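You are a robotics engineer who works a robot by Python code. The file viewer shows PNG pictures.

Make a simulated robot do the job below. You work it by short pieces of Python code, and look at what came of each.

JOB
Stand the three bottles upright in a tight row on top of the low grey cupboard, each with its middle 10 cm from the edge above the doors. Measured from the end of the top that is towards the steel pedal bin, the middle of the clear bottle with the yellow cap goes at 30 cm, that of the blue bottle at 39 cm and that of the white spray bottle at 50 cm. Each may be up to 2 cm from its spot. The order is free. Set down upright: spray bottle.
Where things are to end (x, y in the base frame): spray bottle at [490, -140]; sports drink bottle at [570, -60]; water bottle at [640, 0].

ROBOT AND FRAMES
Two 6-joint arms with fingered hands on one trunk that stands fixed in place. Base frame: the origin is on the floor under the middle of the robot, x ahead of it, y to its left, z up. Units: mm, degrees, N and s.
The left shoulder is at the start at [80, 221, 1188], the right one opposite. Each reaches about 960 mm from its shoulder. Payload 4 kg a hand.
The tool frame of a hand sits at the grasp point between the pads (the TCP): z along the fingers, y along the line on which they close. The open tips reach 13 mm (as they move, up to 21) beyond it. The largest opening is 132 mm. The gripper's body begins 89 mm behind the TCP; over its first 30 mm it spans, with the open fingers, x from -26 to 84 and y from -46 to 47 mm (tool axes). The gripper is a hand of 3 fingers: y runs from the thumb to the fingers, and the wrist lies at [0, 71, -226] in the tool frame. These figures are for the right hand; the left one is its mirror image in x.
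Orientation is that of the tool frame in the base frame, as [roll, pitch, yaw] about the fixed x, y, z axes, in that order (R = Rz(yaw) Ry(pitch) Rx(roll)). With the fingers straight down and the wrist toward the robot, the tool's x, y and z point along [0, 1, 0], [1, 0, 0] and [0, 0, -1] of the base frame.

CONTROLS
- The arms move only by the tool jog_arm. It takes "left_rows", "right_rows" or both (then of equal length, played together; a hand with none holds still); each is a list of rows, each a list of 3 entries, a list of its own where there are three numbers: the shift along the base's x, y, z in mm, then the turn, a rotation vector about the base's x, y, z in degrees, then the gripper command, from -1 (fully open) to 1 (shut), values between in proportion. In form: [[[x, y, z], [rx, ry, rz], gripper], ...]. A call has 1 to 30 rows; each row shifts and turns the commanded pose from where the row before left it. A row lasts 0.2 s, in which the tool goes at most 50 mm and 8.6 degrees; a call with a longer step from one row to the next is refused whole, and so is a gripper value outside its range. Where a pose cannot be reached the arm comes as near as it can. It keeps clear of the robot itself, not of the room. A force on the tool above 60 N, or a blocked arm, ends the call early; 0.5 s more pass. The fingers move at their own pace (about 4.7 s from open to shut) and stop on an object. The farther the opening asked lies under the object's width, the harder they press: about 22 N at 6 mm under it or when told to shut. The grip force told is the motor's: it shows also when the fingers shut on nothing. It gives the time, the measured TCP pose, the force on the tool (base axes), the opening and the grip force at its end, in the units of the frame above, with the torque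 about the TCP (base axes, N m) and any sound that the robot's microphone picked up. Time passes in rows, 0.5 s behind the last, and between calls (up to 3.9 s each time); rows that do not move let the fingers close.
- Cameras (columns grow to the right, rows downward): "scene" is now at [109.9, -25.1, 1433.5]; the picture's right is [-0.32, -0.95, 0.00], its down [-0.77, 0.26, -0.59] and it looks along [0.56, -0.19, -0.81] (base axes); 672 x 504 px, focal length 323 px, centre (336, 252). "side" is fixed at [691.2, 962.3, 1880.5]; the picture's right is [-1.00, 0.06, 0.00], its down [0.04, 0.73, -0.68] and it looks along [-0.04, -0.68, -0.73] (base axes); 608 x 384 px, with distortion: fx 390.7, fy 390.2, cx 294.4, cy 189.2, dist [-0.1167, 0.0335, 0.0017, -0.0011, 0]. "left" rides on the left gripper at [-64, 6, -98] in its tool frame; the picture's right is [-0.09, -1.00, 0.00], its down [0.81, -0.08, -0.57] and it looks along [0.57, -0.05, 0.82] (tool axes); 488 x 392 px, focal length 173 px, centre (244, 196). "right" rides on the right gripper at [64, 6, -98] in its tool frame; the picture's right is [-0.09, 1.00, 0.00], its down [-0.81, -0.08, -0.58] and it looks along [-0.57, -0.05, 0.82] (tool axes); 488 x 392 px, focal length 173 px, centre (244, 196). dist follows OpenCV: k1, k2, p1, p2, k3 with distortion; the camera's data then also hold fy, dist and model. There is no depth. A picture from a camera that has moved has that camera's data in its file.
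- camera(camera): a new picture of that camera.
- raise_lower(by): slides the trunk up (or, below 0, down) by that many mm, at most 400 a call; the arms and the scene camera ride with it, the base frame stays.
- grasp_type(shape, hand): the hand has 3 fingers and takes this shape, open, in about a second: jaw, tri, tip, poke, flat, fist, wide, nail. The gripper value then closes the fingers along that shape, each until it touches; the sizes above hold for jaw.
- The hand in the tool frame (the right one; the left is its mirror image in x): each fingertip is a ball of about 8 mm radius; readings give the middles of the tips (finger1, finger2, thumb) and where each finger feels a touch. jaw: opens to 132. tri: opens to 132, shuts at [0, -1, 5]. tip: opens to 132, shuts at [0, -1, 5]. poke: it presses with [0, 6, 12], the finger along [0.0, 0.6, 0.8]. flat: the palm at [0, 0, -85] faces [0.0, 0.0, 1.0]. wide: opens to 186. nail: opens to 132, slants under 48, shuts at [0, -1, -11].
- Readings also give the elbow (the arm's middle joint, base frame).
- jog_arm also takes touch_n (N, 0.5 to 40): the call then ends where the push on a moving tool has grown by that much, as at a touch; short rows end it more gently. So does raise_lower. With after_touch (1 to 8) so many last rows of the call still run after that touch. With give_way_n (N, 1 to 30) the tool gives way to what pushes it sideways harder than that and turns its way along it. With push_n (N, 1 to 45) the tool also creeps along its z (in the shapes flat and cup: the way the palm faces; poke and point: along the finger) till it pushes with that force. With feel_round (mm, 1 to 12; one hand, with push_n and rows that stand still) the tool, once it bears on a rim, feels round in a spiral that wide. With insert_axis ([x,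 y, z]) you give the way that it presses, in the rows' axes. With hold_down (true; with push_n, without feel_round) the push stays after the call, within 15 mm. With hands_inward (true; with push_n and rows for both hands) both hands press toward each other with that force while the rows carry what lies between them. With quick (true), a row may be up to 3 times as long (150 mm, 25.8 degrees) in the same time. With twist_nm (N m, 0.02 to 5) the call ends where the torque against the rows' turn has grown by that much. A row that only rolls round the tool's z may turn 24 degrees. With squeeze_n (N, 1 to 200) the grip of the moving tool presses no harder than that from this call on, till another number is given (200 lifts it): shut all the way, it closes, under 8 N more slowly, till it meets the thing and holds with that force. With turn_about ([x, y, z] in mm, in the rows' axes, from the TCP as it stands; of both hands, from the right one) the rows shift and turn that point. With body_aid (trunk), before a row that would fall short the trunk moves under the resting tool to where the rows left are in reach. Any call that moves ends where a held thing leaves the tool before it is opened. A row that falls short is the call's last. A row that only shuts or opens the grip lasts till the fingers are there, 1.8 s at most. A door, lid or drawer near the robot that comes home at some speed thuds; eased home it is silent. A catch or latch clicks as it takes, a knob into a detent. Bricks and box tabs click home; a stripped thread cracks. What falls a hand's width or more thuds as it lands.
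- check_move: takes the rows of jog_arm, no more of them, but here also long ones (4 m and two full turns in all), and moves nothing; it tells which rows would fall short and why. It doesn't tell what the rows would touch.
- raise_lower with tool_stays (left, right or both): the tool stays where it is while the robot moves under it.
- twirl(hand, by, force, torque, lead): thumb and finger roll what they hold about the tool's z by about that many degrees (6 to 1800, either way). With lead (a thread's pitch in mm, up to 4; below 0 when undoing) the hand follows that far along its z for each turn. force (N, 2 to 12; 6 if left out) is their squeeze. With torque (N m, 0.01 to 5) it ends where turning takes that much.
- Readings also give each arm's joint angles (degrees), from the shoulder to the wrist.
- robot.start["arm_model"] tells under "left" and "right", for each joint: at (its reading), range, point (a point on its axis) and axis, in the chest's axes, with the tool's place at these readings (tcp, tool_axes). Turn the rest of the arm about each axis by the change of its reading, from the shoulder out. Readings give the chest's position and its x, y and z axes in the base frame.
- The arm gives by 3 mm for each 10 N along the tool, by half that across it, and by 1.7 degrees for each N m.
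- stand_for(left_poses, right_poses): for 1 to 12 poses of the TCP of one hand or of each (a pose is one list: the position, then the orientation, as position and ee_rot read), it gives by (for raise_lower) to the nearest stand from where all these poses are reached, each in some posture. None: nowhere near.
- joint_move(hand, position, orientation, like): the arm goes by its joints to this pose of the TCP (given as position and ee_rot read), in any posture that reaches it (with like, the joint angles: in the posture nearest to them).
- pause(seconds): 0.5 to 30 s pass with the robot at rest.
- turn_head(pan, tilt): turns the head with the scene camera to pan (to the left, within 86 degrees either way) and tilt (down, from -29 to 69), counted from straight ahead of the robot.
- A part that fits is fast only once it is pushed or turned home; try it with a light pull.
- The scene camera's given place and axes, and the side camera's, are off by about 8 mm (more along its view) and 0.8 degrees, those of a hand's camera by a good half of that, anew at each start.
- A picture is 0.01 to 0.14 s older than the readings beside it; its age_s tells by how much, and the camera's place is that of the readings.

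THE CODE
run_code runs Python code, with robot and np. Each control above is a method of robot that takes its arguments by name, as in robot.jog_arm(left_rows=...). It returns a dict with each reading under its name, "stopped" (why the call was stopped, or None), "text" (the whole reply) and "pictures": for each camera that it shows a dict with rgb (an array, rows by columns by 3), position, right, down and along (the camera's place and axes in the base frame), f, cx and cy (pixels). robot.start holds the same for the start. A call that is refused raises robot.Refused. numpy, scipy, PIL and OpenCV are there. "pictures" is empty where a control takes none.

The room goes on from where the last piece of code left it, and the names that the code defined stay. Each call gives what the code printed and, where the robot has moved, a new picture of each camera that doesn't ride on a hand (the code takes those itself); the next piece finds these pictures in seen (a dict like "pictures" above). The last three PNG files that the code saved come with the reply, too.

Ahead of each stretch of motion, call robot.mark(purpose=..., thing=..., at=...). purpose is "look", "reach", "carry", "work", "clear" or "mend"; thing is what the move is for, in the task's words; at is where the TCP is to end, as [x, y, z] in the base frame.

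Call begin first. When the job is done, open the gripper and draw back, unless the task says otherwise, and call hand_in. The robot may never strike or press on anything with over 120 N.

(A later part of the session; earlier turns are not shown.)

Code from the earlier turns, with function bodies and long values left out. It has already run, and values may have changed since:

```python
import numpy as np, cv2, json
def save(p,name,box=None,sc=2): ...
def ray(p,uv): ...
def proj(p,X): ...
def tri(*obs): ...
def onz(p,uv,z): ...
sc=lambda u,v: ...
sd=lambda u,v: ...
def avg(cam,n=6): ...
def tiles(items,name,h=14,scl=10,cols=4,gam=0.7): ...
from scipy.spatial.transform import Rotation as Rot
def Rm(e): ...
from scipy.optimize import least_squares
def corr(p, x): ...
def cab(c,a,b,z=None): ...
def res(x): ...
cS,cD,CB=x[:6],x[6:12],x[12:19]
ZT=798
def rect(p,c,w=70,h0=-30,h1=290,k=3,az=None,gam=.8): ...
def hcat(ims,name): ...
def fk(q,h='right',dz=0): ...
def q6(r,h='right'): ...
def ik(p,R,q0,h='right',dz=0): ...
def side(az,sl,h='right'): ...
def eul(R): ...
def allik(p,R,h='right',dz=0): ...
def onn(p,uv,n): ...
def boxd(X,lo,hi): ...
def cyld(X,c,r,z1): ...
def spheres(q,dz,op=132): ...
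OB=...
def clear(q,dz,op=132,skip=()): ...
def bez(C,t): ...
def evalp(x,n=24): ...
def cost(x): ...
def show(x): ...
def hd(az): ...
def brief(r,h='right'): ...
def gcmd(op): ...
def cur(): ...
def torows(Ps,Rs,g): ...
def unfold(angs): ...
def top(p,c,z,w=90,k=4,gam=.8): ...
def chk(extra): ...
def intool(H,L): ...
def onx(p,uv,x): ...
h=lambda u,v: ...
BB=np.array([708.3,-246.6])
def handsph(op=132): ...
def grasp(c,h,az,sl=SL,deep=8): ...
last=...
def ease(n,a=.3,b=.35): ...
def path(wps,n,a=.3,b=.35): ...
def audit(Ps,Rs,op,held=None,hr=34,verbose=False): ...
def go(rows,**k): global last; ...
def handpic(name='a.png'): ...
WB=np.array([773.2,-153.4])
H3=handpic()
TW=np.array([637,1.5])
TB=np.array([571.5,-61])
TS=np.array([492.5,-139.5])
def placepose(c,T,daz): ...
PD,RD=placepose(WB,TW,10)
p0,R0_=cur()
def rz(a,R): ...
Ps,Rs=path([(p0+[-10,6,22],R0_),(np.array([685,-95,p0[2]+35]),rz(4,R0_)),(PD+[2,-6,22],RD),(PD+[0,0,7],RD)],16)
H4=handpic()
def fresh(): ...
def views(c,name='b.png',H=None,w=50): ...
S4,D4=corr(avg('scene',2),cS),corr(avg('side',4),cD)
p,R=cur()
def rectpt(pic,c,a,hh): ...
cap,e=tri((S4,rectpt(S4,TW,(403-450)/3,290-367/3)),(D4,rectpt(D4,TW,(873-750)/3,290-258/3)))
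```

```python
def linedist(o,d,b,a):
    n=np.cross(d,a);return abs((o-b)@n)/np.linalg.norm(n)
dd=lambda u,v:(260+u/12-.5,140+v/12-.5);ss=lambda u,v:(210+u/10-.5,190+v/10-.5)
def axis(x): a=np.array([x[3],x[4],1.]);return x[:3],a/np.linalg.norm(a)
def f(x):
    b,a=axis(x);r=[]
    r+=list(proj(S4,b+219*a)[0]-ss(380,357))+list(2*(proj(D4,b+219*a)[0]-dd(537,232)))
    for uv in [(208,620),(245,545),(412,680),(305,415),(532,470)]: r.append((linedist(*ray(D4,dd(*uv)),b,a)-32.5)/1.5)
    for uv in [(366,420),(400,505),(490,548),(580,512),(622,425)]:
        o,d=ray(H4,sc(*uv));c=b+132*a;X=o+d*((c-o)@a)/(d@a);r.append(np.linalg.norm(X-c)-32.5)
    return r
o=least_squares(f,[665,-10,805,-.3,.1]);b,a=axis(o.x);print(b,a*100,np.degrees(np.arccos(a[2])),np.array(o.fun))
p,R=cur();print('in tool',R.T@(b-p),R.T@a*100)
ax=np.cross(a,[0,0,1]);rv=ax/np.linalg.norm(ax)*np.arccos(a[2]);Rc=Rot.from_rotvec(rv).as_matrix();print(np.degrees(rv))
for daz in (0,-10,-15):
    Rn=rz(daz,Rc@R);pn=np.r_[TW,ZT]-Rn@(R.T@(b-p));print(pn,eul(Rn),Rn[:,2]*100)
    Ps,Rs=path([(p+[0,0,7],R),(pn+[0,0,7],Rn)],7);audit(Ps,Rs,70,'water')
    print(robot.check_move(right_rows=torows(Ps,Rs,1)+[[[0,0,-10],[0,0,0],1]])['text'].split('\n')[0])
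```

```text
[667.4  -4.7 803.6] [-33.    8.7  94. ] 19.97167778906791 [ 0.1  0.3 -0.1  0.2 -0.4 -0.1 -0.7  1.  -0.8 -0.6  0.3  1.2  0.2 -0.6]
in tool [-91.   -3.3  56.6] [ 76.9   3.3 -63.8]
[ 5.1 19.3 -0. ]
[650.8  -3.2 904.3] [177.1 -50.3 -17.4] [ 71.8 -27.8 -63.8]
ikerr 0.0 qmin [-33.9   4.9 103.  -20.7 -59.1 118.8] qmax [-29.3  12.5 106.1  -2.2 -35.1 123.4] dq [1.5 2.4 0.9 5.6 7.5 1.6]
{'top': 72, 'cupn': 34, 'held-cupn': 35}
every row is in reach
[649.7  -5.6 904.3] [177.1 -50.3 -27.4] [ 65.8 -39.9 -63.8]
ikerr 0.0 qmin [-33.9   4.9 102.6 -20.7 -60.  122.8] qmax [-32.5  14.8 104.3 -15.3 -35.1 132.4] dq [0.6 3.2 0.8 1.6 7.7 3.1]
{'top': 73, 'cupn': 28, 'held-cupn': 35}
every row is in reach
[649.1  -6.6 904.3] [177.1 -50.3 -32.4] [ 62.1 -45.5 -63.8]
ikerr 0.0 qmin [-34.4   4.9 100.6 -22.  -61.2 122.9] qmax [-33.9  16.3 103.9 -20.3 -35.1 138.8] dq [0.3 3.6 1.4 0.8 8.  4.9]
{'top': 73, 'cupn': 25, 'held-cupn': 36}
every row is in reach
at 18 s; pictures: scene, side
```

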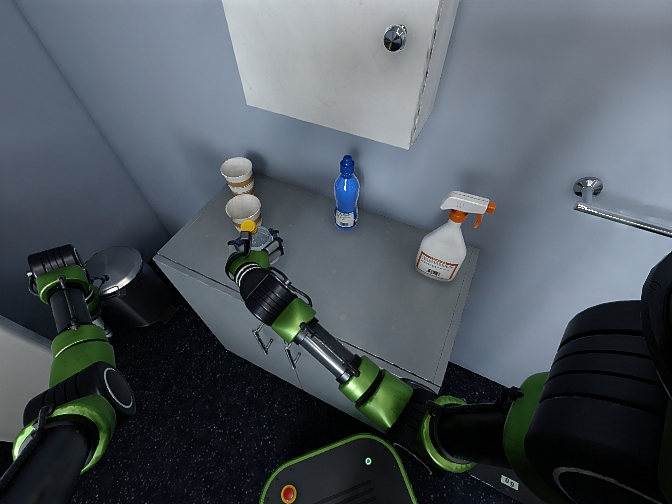

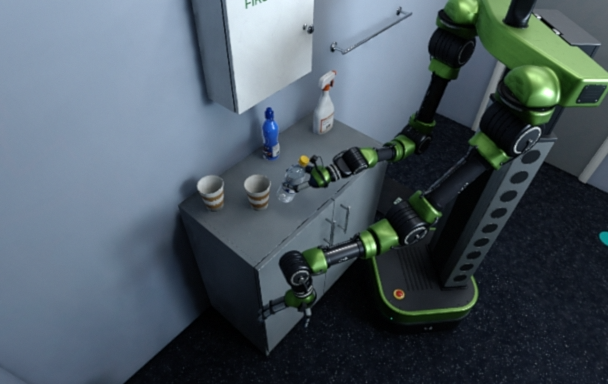

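```python
b2=b+2*a;bt=R.T@(b2-p);u=ease(8,.3,.4);Ps=[];Rs=[]
lift=[0,5,7,7,7,7,6,3,0.5]
for ui,l in zip(np.r_[0,0.02,.14,.34,.57,.78,.93,1,1],lift):
    Ri=Rot.from_rotvec(rv*ui).as_matrix()@R
    base=np.r_[b2[:2]*(1-ui)+TW*ui,ZT+(b2[2]-ZT)*(1-ui)+l]
    Ps.append(base-Ri@bt);Rs.append(Ri)
print(np.array(Ps))
robot.mark(purpose='mend',thing='clear water bottle with the yellow cap',at=Ps[-1].tolist())
go(torows(Ps,Rs,1))
H5=handpic();views(TW)
```

```text
[[645.2   0.  908.5]
 [645.3  -0.1 913.5]
 [645.9  -0.4 915.4]
 [647.   -1.1 914.8]
 [648.3  -1.8 913.5]
 [649.5  -2.5 911.7]
 [650.4  -3.  909.1]
 [650.8  -3.2 905.3]
 [650.8  -3.2 902.8]]
t 19.7 stopped None
   right_position: [650.5, -3.3, 901.7]
   right_ee_rot: [177.4, -50.2, -17.7]
   right_ft_force: [1.0, -0.6, -1.4]
   right_torque: [0.0, -0.08, -0.01]
   right_opening: 45.7
   right_grip_force: 18.2
   right_shape: jaw
   right_fingertips: [[11.5, 27.2, 5.0], [-12.3, 36.4, 5.3], [-0.3, -28.8, 2.7]]
   right_touch: [[9.6, 22.8, 1.9], [-11.7, 30.9, 4.7], [-1.2, -23.1, 2.6]]
   right_joint angles: [-29.0, 12.0, 0.0, 104.8, -1.8, -57.0, 118.6]
   right_elbow: [180.4, -165.4, 928.9]
   right joints allow a turn about the tool's z of: [30.0, -90.0]
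   chest position: [3.1, 1.5, 1286.8]
   chest axes: [[1.0, 0.0, -0.003], [0.0, 1.0, -0.001], [0.003, 0.001, 1.0]]
at 20 s; pictures: scene, side, a.png, b.png
```

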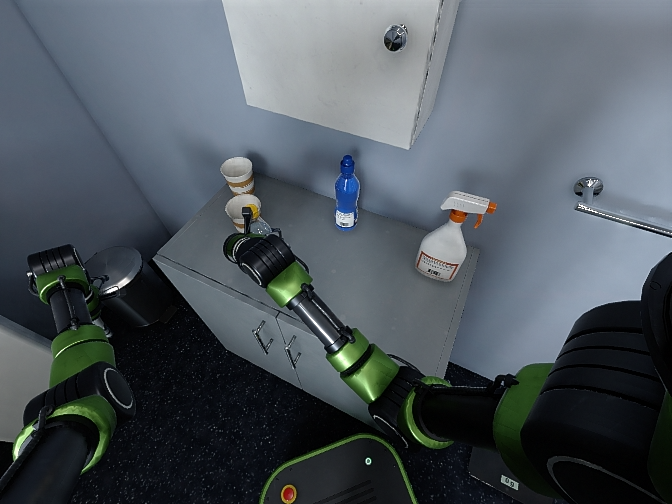

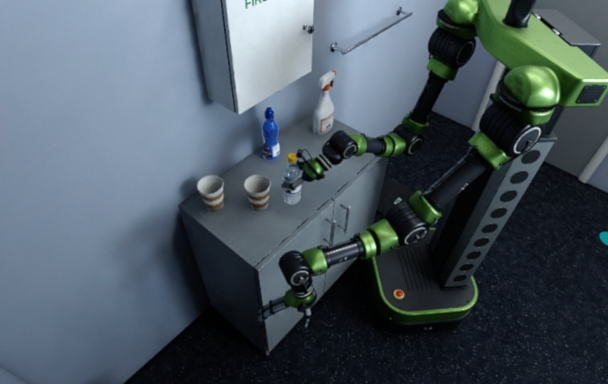

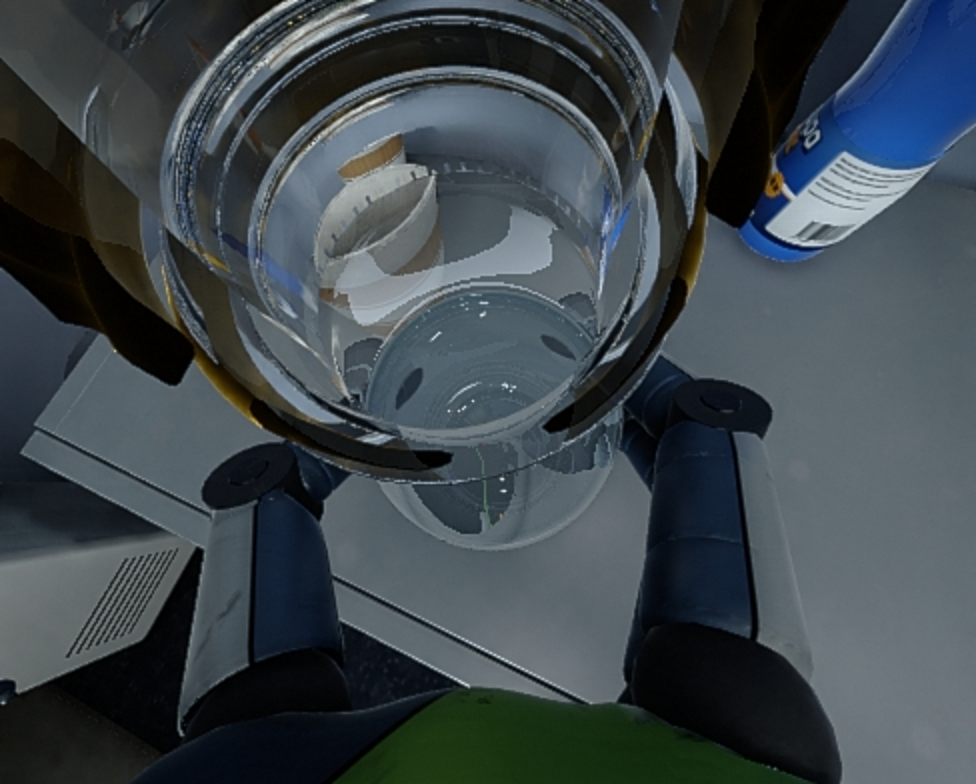

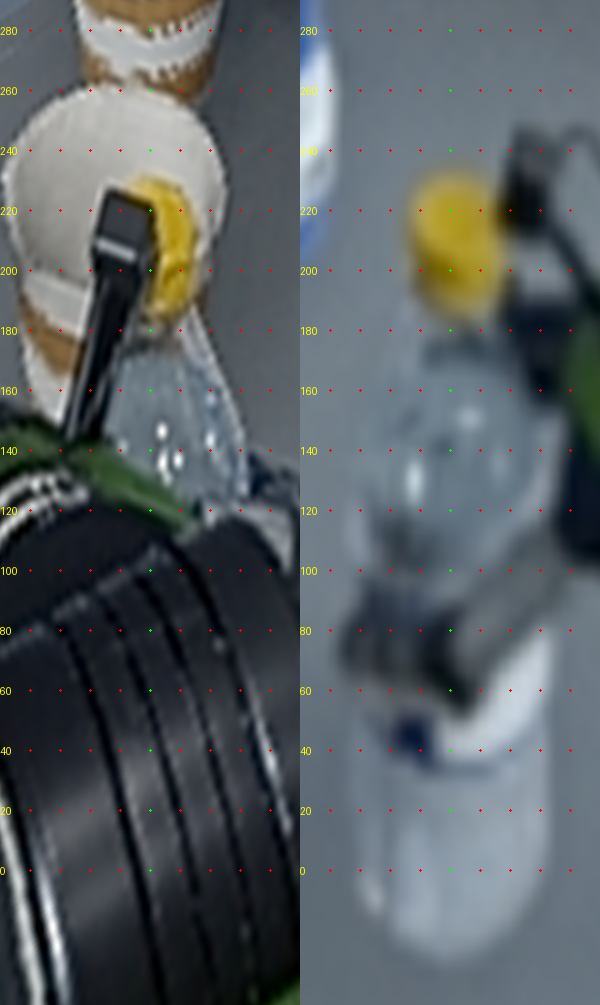

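```python
OB['water']=(TW,34,1020)
p0,R0_=cur()
Ps,Rs=path([(p0-35*hd(-20),side(-20,33)),(p0-78*hd(-20)+[-3,-9,4],side(-19,21))],7,b=.25);audit(Ps,Rs,96,verbose=True)
robot.mark(purpose='clear',thing='clear water bottle with the yellow cap',at=Ps[-1].tolist())
g=gcmd(96)
go([[[0,0,-1],[0,0,0],1],[[0,0,0],[0,0,0],g]]+torows(Ps,Rs,g))
H6=handpic();views(TW,H=H6)
```

```text
[650.5  -3.3 901.7] [-29.2  11.9 105.   -2.1 -57.5 119. ] {'cupn': 33, 'water': -34}
[646.8  -1.6 901.7] [-29.8  11.2 105.5  -3.  -56.7 119.6] {'cupn': 37, 'water': -34}
[635.8   3.1 901.7] [-31.6   9.2 106.8  -5.9 -54.3 121.1] {'water': -20}
[620.6   8.  901.7] [-34.    6.4 108.4 -10.3 -50.8 123.4] {'water': 1}
[605.6  11.  902.1] [-36.4   3.5 109.8 -15.3 -47.1 125.9] {'water': 17}
[590.8  13.3 903.4] [-38.8   0.7 110.8 -21.  -43.5 128.5] {'water': 23}
[578.3  14.3 905.1] [-40.8  -1.6 111.4 -26.6 -40.5 131. ] {'water': 29}
[574.2  14.4 905.7] [-41.4  -2.4 111.5 -28.6 -39.5 131.9] {'water': 31}
ikerr 0.0 qmin [-41.4  -2.4 105.  -28.6 -57.5 119. ] qmax [-29.2  11.9 111.5  -2.1 -39.5 131.9] dq [2.4 2.9 1.6 5.8 3.7 2.6]
{'top': 72, 'cupn': 33, 'water': -34}
t 23.2 stopped None
   right_position: [575.5, 15.8, 903.2]
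   right_ee_rot: [179.3, -69.2, -18.3]
   right_ft_force: [-0.2, -0.6, 0.4]
   right_torque: [-0.01, 0.01, 0.01]
   right_opening: 96.8
   right_grip_force: 0.1
   right_shape: jaw
   right_fingertips: [[12.0, 55.9, 4.9], [-12.2, 56.5, 4.9], [0.0, -57.1, 3.8]]
   right_joint angles: [-41.4, -2.2, 0.0, 110.9, -29.0, -39.0, 132.2]
   right_elbow: [97.9, -205.0, 914.4]
   right joints allow a turn about the tool's z of: [20.0, -130.0]
   chest position: [3.0, 0.5, 1287.8]
   chest axes: [[1.0, 0.0, -0.0026], [0.0, 1.0, -0.001], [0.0026, 0.001, 1.0]]
at 23 s; pictures: scene, side, a.png, b.png
```

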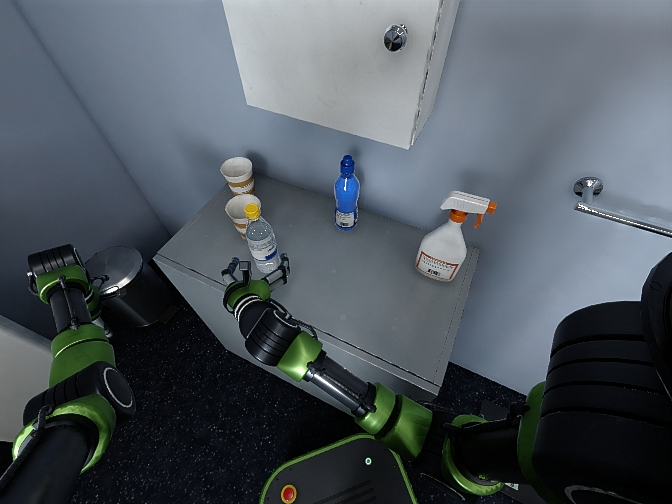

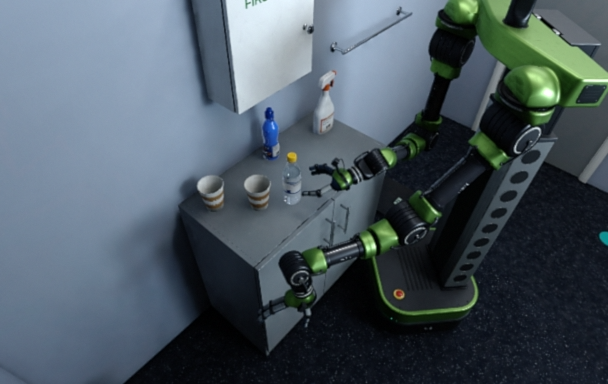

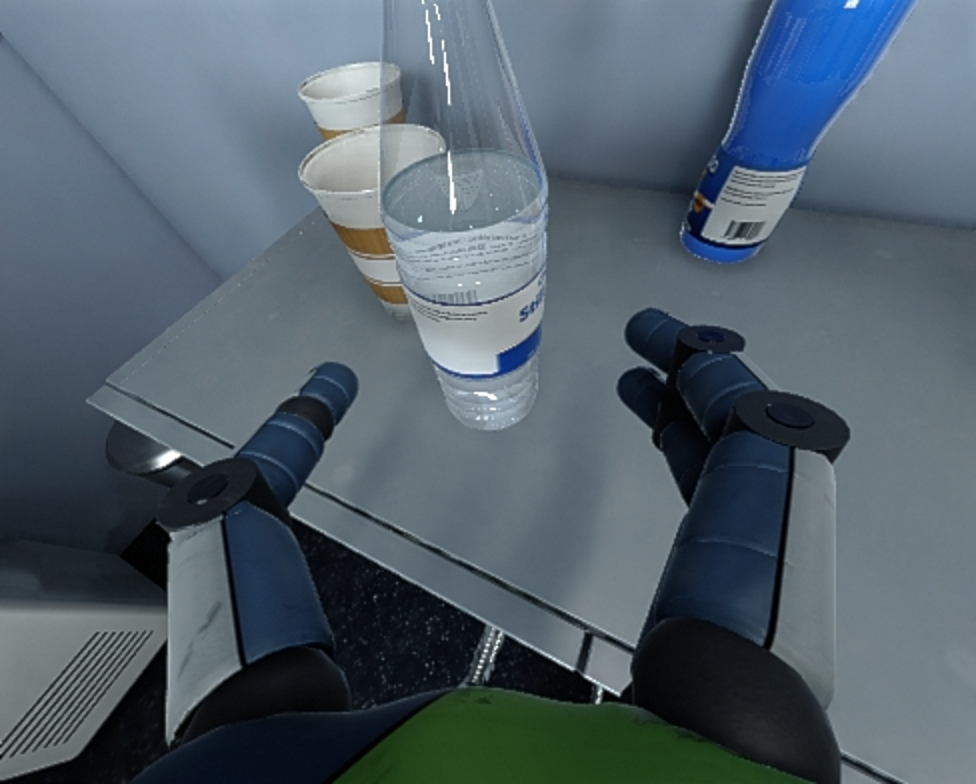

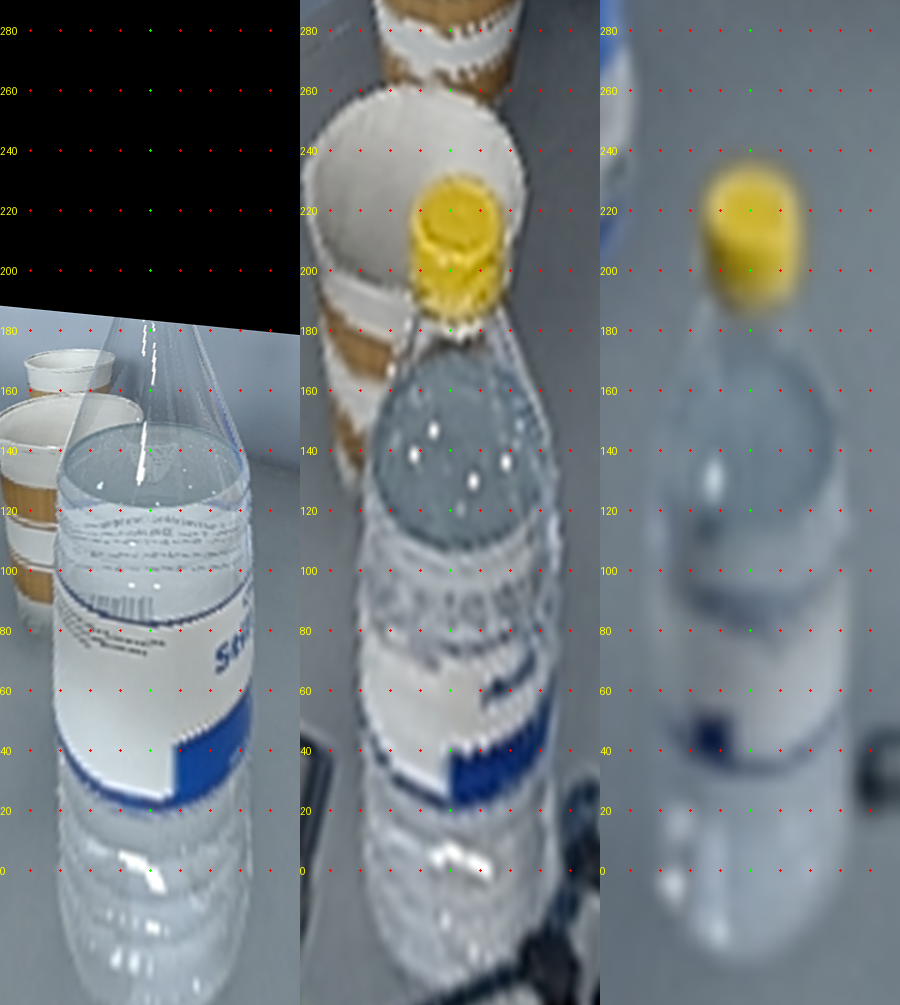

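```python
OB['water']=(np.array([636,-.5]),34,1020)
AZB=-15;GB,RB=grasp(BB,114,AZB,3,0)
Ps,Rs=path([(np.array([563,-70,906]),side(-16,17)),(GB-88*hd(AZB)+[5,22,0],side(AZB,7)),(GB-42*hd(AZB)+[0,2,0],side(AZB,4)),(GB,RB)],14,a=.2,b=.45);audit(Ps,Rs,96,verbose=True)
print(robot.check_move(right_rows=torows(Ps,Rs,g))['text'])
```

```text
[575.5  15.8 903.2] [-41.5  -2.2 110.8 -29.1 -39.2 132.1] {'water': 33}
[573.4   9.5 903.4] [-40.9  -3.2 111.8 -28.1 -38.6 131. ] {'water': 29}
[568.5  -9.4 903.9] [-38.7  -6.1 114.4 -24.6 -36.6 127.1] {'water': 18}
[564.1 -40.1 904.9] [-34.4 -10.1 117.5 -17.2 -32.9 119.1] {'water': 8}
[563.1 -73.3 906.1] [-28.8 -13.6 119.7  -7.1 -29.1 108. ] {'water': 12}
[ 569.5 -106.3  907.7] [-22.2 -15.4 120.1   7.  -26.1  92.7] {'water': 26}
[ 584.1 -139.   909.6] [-14.9 -15.4 118.9  25.  -25.1  73.4] {}
[ 603.7 -169.8  911.2] [ -8.1 -13.8 116.2  41.8 -26.2  55.3] {}
[ 624.8 -197.5  912. ] [ -2.4 -11.2 112.5  54.4 -28.3  41.5] {}
[ 645.4 -219.   912. ] [  1.5  -8.3 108.6  62.8 -30.1  32.1] {'blue': 32}
[ 666.2 -233.   912. ] [  3.7  -5.2 104.6  67.7 -31.3  26.5] {'blue': 21}
[ 683.6 -240.3  912. ] [  4.6  -2.5 101.4  70.  -31.8  23.9] {'blue': 15, 'spray': 37}
[ 697.  -244.3  912. ] [  5.1  -0.4  99.   71.3 -32.   22.4] {'wall': 39, 'blue': 11, 'spray': 31}
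[ 705.4 -246.1  912. ] [  5.2   0.9  97.5  71.9 -32.   21.7] {'wall': 32, 'blue': 11, 'spray': 29}
[ 708.3 -246.6  912. ] [  5.3   1.3  96.9  72.  -32.   21.5] {'wall': 29, 'blue': 12, 'spray': 29}
ikerr 0.0 qmin [-41.5 -15.4  96.9 -29.1 -39.2  21.5] qmax [  5.3   1.3 120.1  72.  -25.1 132.1] dq [ 7.3  4.1  4.  18.   3.8 19.3]
{'top': 57, 'wall': 29, 'water': 8, 'blue': 11, 'spray': 29}
every row is in reach
right fingertips at the last pose, as now bent (base frame): [[699.0, -304.0, 924.0], [698.0, -304.0, 900.0], [727.0, -195.0, 913.0]]
at 23 s; pictures: scene, side
```

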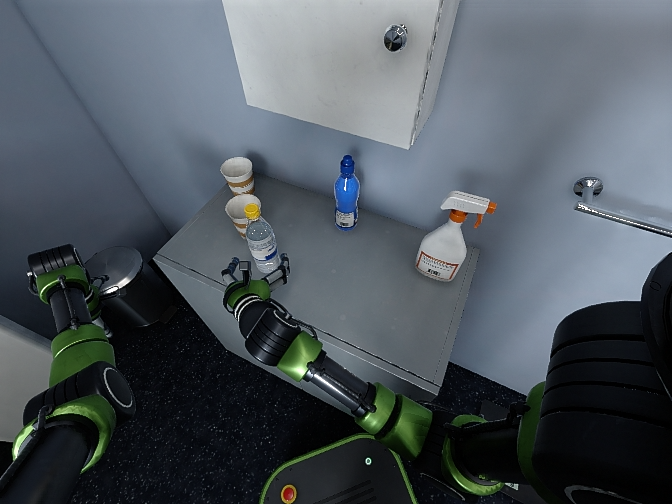

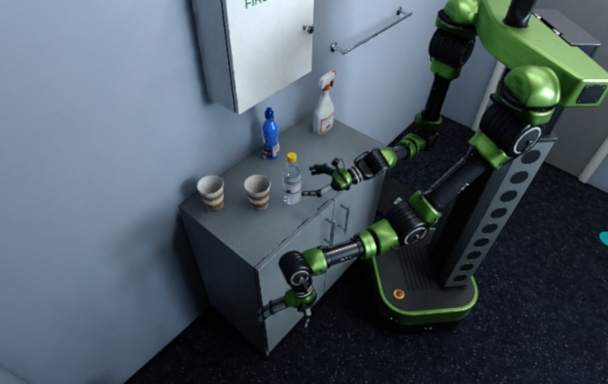

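```python
AZB=-17;GB,RB=grasp(BB,114,AZB,3,0)
Ps,Rs=path([(np.array([545,-50,906]),side(-18,18)),(GB-95*hd(AZB)+[6,22,0],side(AZB,8)),(GB-42*hd(AZB)+[0,1,0],side(AZB,4)),(GB,RB)],17,a=.18,b=.4);audit(Ps,Rs,98)
Xs=[Ps[i]+Rs[i]@[0,-57,4] for i in range(len(Ps))];m=cyld(np.array(Xs),OB['water'][0],33,1020).min()-10;print('thumb gap',m)
assert m>20
robot.mark(purpose='reach',thing='blue sports drink bottle',at=GB.tolist())
go(torows(Ps,Rs,g)+[[[0,0,0],[0,0,0],1]],squeeze_n=21)
H7=handpic();views(BB,H=H7)
```

```text
ikerr 0.0 qmin [-41.5 -16.2  97.1 -29.1 -39.2  23.6] qmax [  4.1   1.2 121.2  69.8 -24.2 132.1] dq [ 6.1  3.7  3.7 15.   3.5 16. ]
{'top': 57, 'wall': 31, 'water': 25, 'blue': 12, 'spray': 37}
thumb gap 26.838167664732595
t 29.4 stopped None
   right_position: [707.3, -247.8, 913.2]
   right_ee_rot: [-174.2, -86.4, -22.7]
   right_ft_force: [1.3, -0.7, -0.3]
   right_torque: [0.0, -0.02, 0.02]
   right_opening: 56.5
   right_grip_force: 20.7
   right_shape: jaw
   right_fingertips: [[12.9, 36.2, 5.9], [-11.2, 34.5, 4.4], [0.0, -38.1, 2.9]]
   right_touch: [[11.1, 30.7, 3.1], [-11.3, 28.7, 4.7], [0.7, -31.8, 1.2]]
   right_joint angles: [4.3, 1.2, 0.0, 97.5, 69.4, -29.5, 24.6]
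   right_elbow: [126.7, -225.6, 914.4]
   right joints allow a turn about the tool's z of: [50.0, -280.0]
   chest position: [4.2, 0.9, 1287.6]
   chest axes: [[1.0, 0.0001, -0.0029], [-0.0001, 1.0, -0.0005], [0.0029, 0.0005, 1.0]]
at 29 s; pictures: scene, side, a.png, b.png
```

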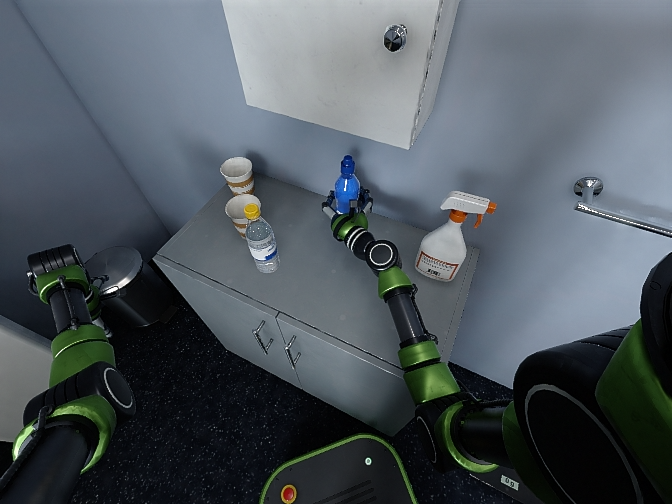

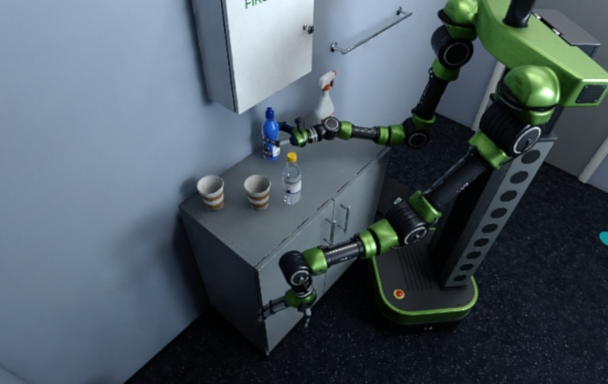

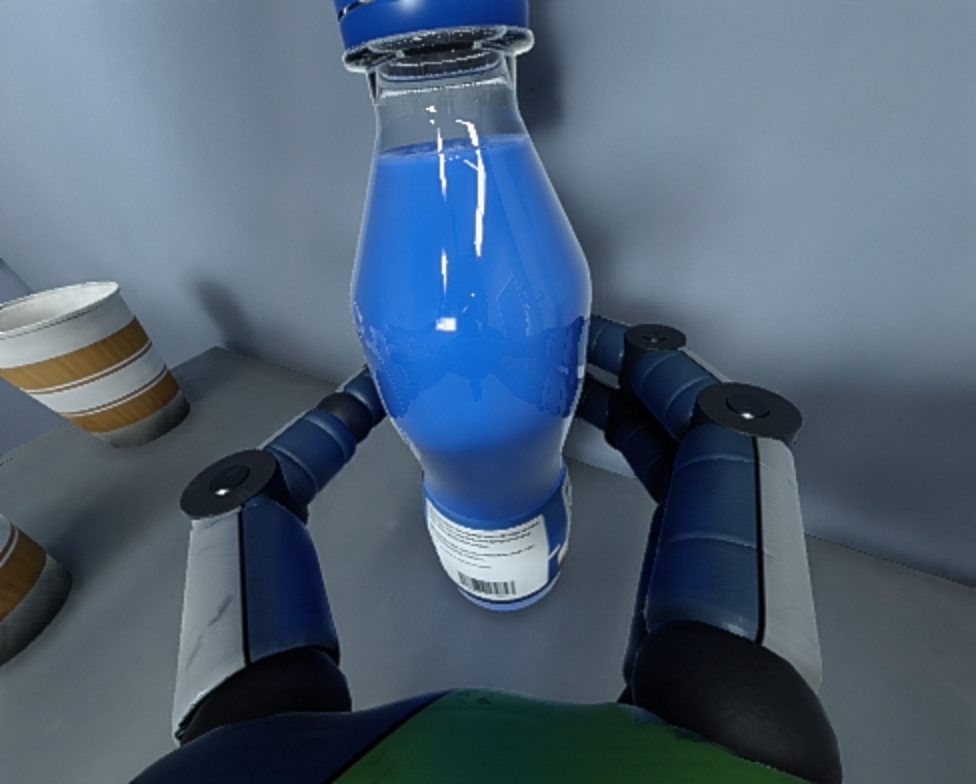

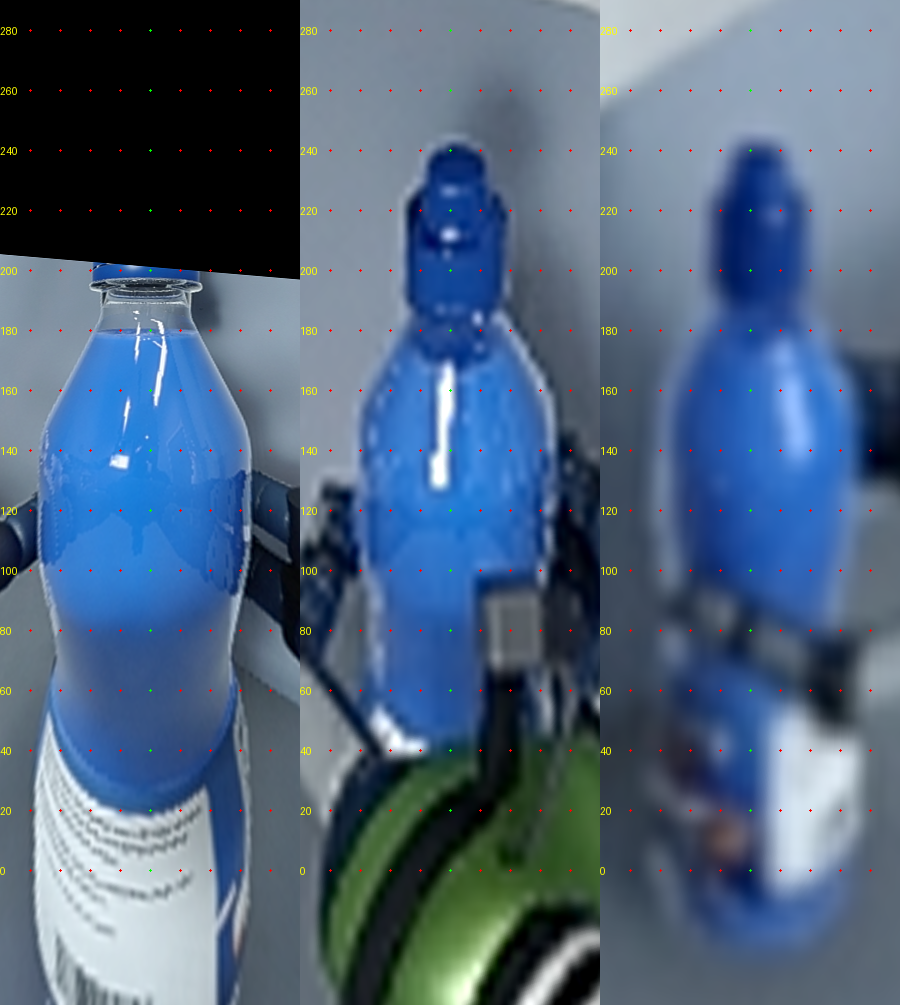

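```python
BBg=np.array([704.6,-246.6])
PD,RD=placepose(BBg,TB+[-.5,-.5],22);p0,R0_=cur();print(PD)
Ps,Rs=path([(p0+[-8,6,22],R0_),(np.array([607,-160,p0[2]+32]),rz(13,R0_)),(PD+[0,-9,22],RD),(PD+[0,0,8],RD)],16);audit(Ps,Rs,72,'blue')
robot.mark(purpose='carry',thing='blue sports drink bottle',at=PD.tolist())
go(torows(Ps,Rs,1))
H8=handpic();views(TB,H=H8)
```

```text
[574.  -61.6 913.2]
ikerr 0.0 qmin [-14.2 -15.7  97.7  61.  -39.   24.6] qmax [  4.3   1.1 118.6  70.  -29.6  34.2] dq [2.9 3.  3.4 3.2 2.3 3.5]
{'top': 59, 'wall': 36, 'water': 19, 'spray': 35, 'held-water': 25}
t 33.0 stopped None
   right_position: [573.4, -61.5, 921.9]
   right_ee_rot: [-178.5, -86.7, 3.4]
   right_ft_force: [-0.5, -0.1, -5.5]
   right_torque: [-0.01, 0.0, -0.02]
   right_opening: 56.4
   right_grip_force: 20.6
   right_shape: jaw
   right_fingertips: [[12.9, 36.2, 5.9], [-11.2, 34.5, 4.4], [0.0, -38.1, 2.9]]
   right_touch: [[10.4, 31.4, 3.1], [-11.5, 29.5, 5.5], [1.6, -32.0, 1.9]]
   right_joint angles: [-14.1, -15.3, 0.0, 114.8, 70.4, -32.8, 23.7]
   right_elbow: [18.1, -238.8, 915.6]
   right joints allow a turn about the tool's z of: [50.0, -280.0]
   chest position: [3.9, 1.0, 1287.6]
   chest axes: [[1.0, 0.0, -0.0028], [0.0, 1.0, -0.0006], [0.0028, 0.0006, 1.0]]
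at 33 s; pictures: scene, side, a.png, b.png
```

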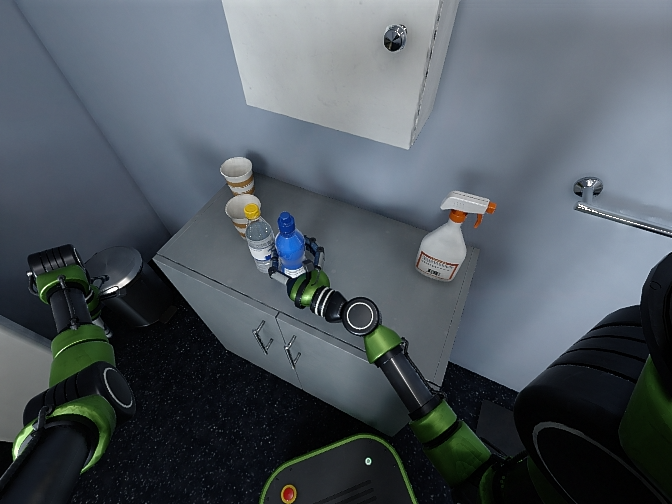

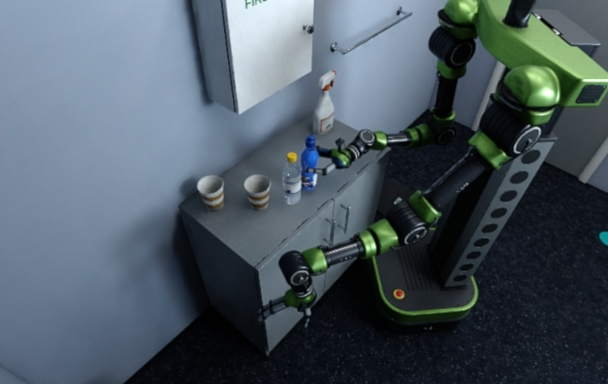

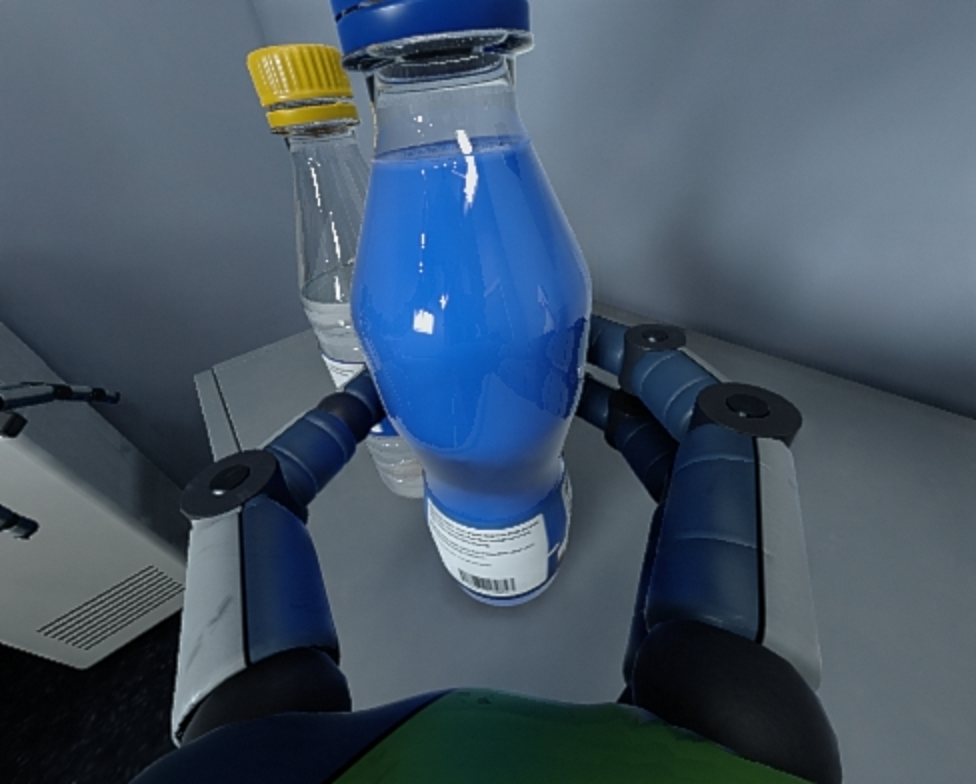

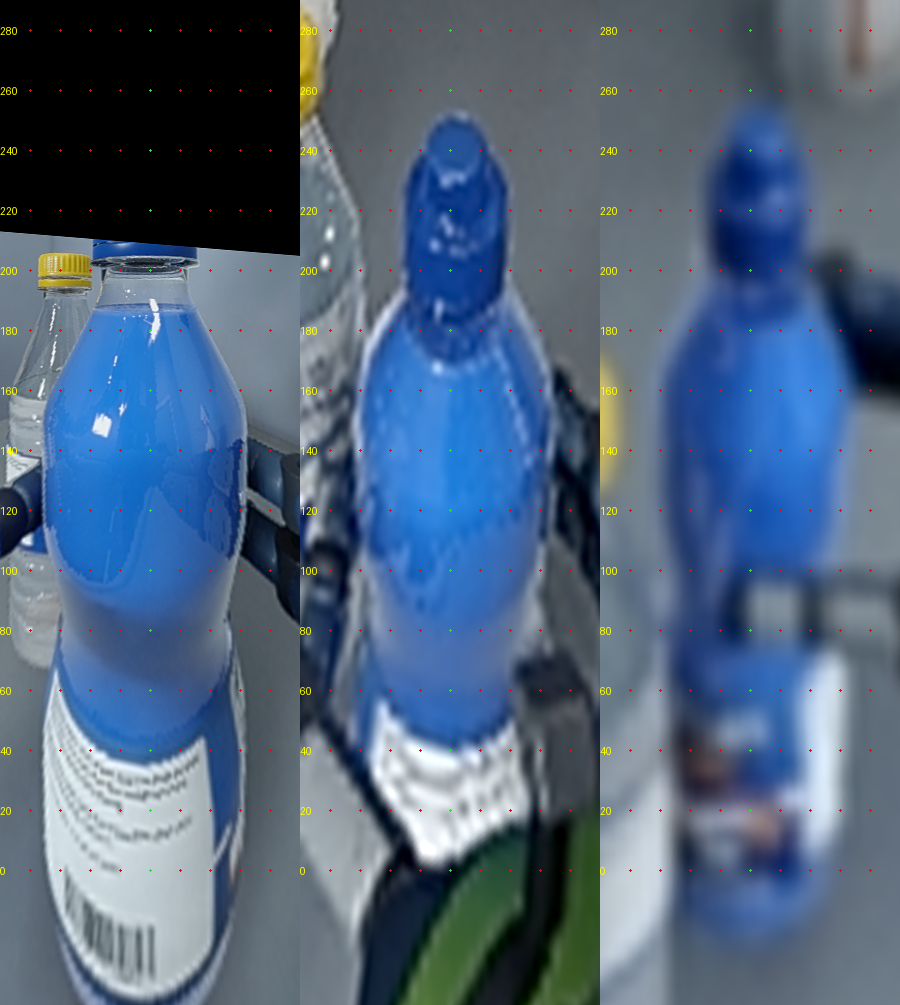

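```python
go([[[.5,0,-4],[0,0,0],1],[[.5,0,-3.5],[0,0,0],1],[[0,0,-2],[0,0,0],1],[[0,0,-1],[0,0,0],1]],touch_n=5)
OB['blue']=(TB,34,1037)
if last['right_ft_force'][2]>-2.5:
    p0,R0_=cur()
    Ps,Rs=path([(p0-38*hd(5)+[0,0,6],side(5,5)),(p0-68*hd(5)+[0,-7,22],side(2,8))],6,b=.25);audit(Ps,Rs,90)
    robot.mark(purpose='clear',thing='blue sports drink bottle',at=Ps[-1].tolist())
    g=gcmd(90);go([[[0,0,0],[0,0,0],g]]+torows(Ps,Rs,g))
H9=handpic();views(TB,H=H9)
```

```text
t 34.5 stopped stopped in row 4 (right hand): the force on the tool changed by as much as was asked; the commanded pose now lies on the row's line, as far along as the tool got
   right_position: [576.5, -61.8, 914.2]
   right_ee_rot: [-178.5, -86.7, 3.4]
   right_ft_force: [1.3, -0.3, -0.7]
   right_torque: [0.02, -0.02, 0.0]
   right_opening: 56.4
   right_grip_force: 21.1
   right_shape: jaw
   right_fingertips: [[12.9, 36.2, 5.9], [-11.2, 34.5, 4.4], [0.0, -38.1, 2.9]]
   right_touch: [[11.1, 31.2, 2.7], [-11.0, 29.3, 5.3], [1.4, -31.9, 2.7]]
   right_joint angles: [-14.0, -14.9, 0.0, 113.2, 72.3, -32.6, 21.5]
   right_elbow: [22.4, -234.8, 916.8]
   right joints allow a turn about the tool's z of: [50.0, -280.0]
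   chest position: [3.7, 1.1, 1287.6]
   chest axes: [[1.0, 0.0, -0.0025], [0.0, 1.0, -0.0007], [0.0025, 0.0007, 1.0]]
   stopped in row 4 (right hand): the force on the tool changed by as much as was asked; the commanded pose now lies on the row's line, as far along as the tool got
ikerr 0.0 qmin [-18.3 -25.5 113.5  53.5 -32.6  22.1] qmax [-14.2 -15.1 127.8  71.7 -30.2  43. ] dq [1.5 2.4 3.8 7.4 1.3 8.3]
{'top': 61, 'water': 15, 'blue': 8}
t 37.9 stopped None
   right_position: [506.9, -76.8, 935.3]
   right_ee_rot: [179.8, -82.3, 2.3]
   right_ft_force: [0.5, 0.5, 0.3]
   right_torque: [0.0, 0.0, -0.03]
   right_opening: 88.8
   right_grip_force: 0.0
   right_shape: jaw
   right_fingertips: [[11.8, 53.2, 5.1], [-11.3, 53.1, 5.8], [-0.6, -53.6, 4.0]]
   right_joint angles: [-17.8, -25.6, 0.0, 127.3, 55.8, -30.1, 40.4]
   right_elbow: [-41.5, -262.1, 933.7]
   right joints allow a turn about the tool's z of: [20.0, -290.0]
   chest position: [2.8, 0.4, 1286.9]
   chest axes: [[1.0, 0.0, -0.002], [0.0, 1.0, -0.0005], [0.002, 0.0005, 1.0]]
at 38 s; pictures: scene, side, a.png, b.png
```

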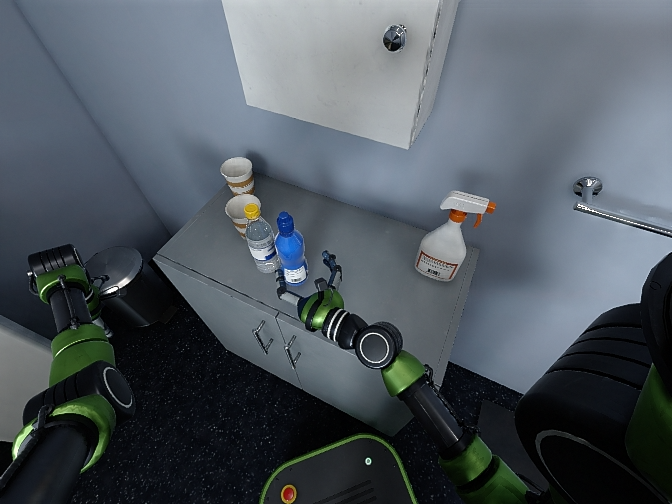

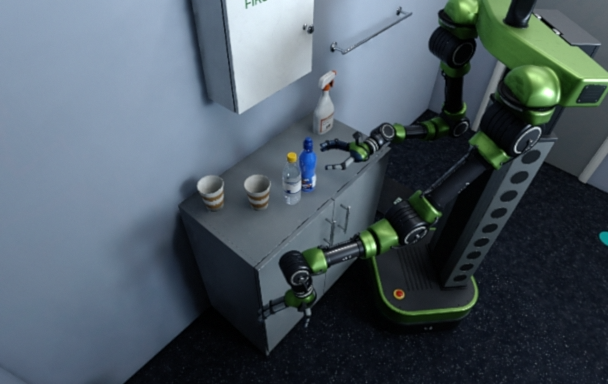

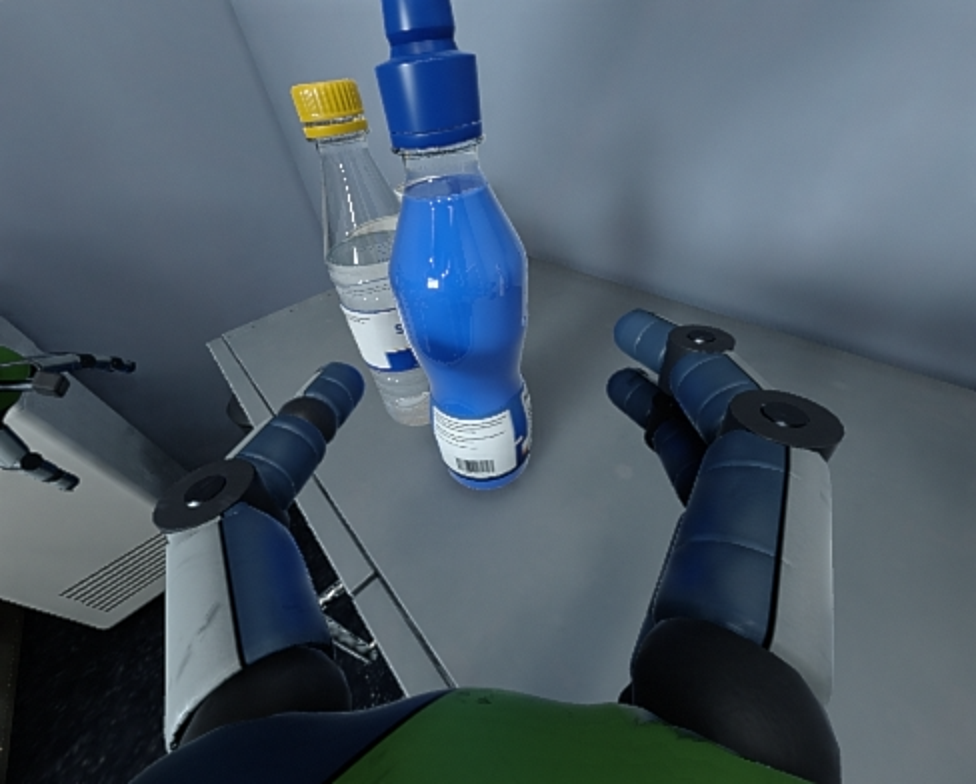

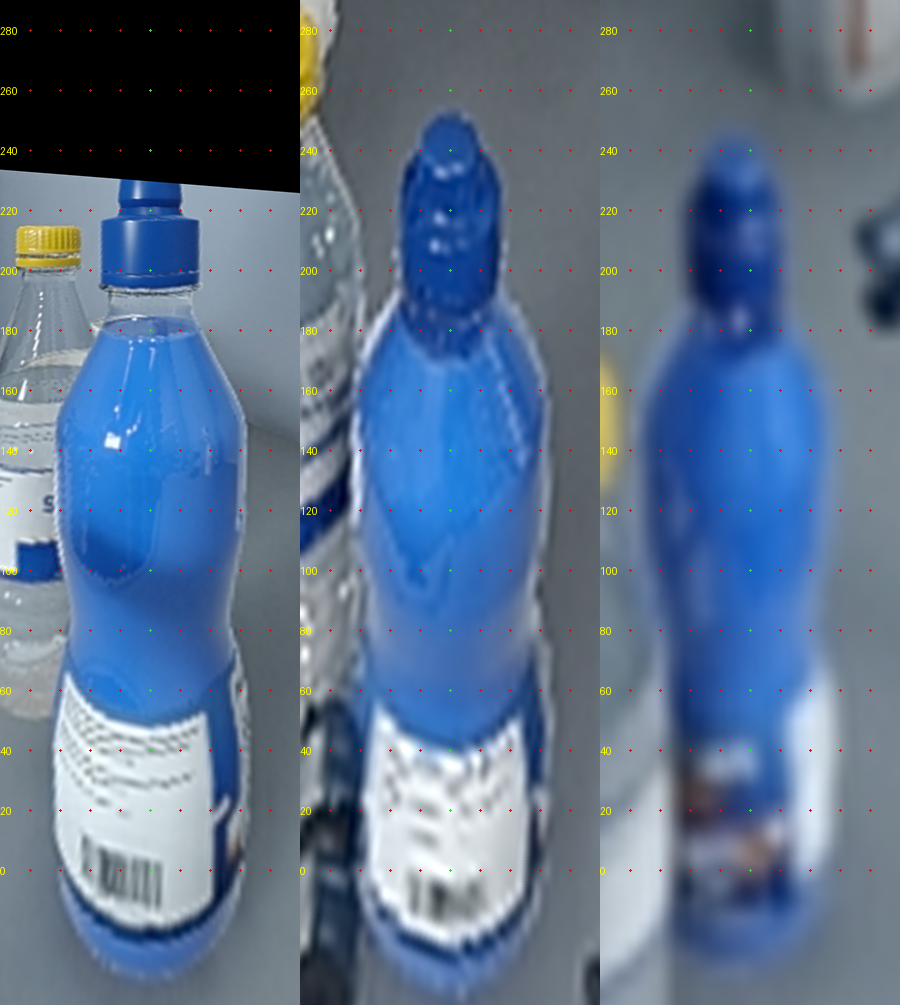

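```python
OB['blue']=(np.array([576,-61.]),34,1037)
SB=np.array([473.8,-410.8])
AZS=-92;GS,RS=grasp(SB,200,AZS,4,-2)
PRE=GS-68*hd(AZS)
Ps,Rs=path([(np.array([490,-165,968]),side(-28,13)),(np.array([480,-265,992]),side(-66,9)),(PRE,RS)],17,a=.2,b=.3);audit(Ps,Rs,np.interp(np.arange(18),[0,8],[90,60]),verbose=True)
rows=torows(Ps,Rs,gcmd(60));print(max(np.linalg.norm(r[1]) for r in rows))
PD=np.r_[TS,ZT+200];RD=side(-68,4)
print(robot.check_move(right_rows=torows(Ps+[GS,GS+[0,8,25],PD+[0,0,25],PD,PD-50*hd(-68)],Rs+[RS,RS,RD,RD,RD],0))['text'])
audit([PRE,GS,GS+[0,8,25],PD+[0,0,25],PD,PD-50*hd(-68)],[RS,RS,RS,RD,RD,RD],60,verbose=True)
```

```text
[506.9 -76.8 935.3] [-17.8 -25.9 127.8  55.2 -30.2  41. ] {'blue': 31}
[506.2 -79.9 936.6] [-18.2 -26.2 128.3  52.9 -29.4  43.6] {'blue': 29}
[504.1 -89.  940.5] [-19.3 -26.7 129.9  45.1 -27.5  52. ] {'blue': 24}
[ 500.8 -104.2  946.7] [-21.2 -27.3 132.1  29.7 -25.5  68.1] {'blue': 20}
[ 496.6 -124.8  954.6] [-23.8 -27.6 134.5   6.7 -25.8  91.5] {'blue': 23}
[ 492.9 -145.4  961.8] [-26.3 -27.  136.1 -13.4 -29.3 111.3] {'blue': 33}
[ 489.9 -165.8  968.2] [-28.4 -25.8 136.8 -28.5 -34.6 125.3] {}
[ 487.3 -186.   974.2] [-30.  -24.  136.5 -40.  -40.7 135.1] {}
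[ 485.1 -206.1  979.8] [-31.  -21.7 135.5 -49.  -46.9 141.8] {}
[ 483.1 -226.1  985. ] [-31.  -19.  133.8 -56.  -52.7 146.4] {}
[ 481.3 -246.3  989.2] [-30.1 -16.1 131.5 -61.7 -57.8 149.6] {}
[ 479.9 -267.   992.2] [-28.3 -13.2 129.  -66.2 -62.2 151.9] {}
[ 478.6 -288.   994.6] [-25.8 -10.2 126.  -70.1 -66.  153.4] {}
[ 477.6 -306.8  996.4] [-23.3  -7.6 123.  -73.3 -68.8 154.5] {'spray': 28}
[ 476.9 -321.6  997.4] [-21.1  -5.6 120.5 -75.7 -70.8 155.3] {'spray': 18}
[ 476.5 -332.3  997.9] [-19.4  -4.1 118.5 -77.4 -72.1 155.9] {'spray': 11}
[ 476.3 -338.7  998.1] [-18.4  -3.2 117.3 -78.4 -72.8 156.3] {'spray': 6}
[ 476.2 -340.8  998.1] [-18.   -2.9 116.8 -78.7 -73.1 156.4] {'spray': 5}
ikerr 0.0 qmin [-31.  -27.6 116.8 -78.7 -73.1  41. ] qmax [-17.8  -2.9 136.8  55.2 -25.5 156.4] dq [ 2.7  2.9  3.  23.   6.2 23.4]
{'wcab': 92, 'top': 75, 'water': 84, 'blue': 20, 'spray': 5}
7.875435471398159
every row is in reach
right fingertips at the last pose, as now bent (base frame): [[427.0, -117.0, 1009.0], [427.0, -115.0, 985.0], [526.0, -75.0, 997.0]]
[ 476.2 -340.8  998.1] [-18.   -2.9 116.8 101.3  73.1 -23.6] {'spray': 5}
[ 473.9 -408.8  998.1] [ -6.9  -5.5 119.5 106.9  63.2 -26.3] {'spray': -37}
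[ 473.9 -400.8 1023.1] [ -8.2  -4.  122.4 108.1  65.7 -30.6] {'spray': -36}
[ 492.5 -139.5 1023. ] [-45.5   1.7 116.1 100.7  76.9 -26.9] {'blue': 21}
[ 492.5 -139.5  998. ] [-45.5   0.4 113.2  99.7  76.1 -22.6] {'blue': 21}
[473.8 -93.1 998. ] [-52.2   3.8 109.3  96.7  82.2 -21.2] {'blue': 24}
ikerr 0.0 qmin [-52.2  -5.5 109.3  96.7  63.2 -30.6] qmax [ -6.9   3.8 122.4 108.1  82.2 -21.2] dq [37.3  5.7  6.3  7.4 11.2  4.3]
{'wcab': 63, 'top': 75, 'wall': 82, 'blue': 21, 'spray': -37}
at 38 s; pictures: scene, side
```

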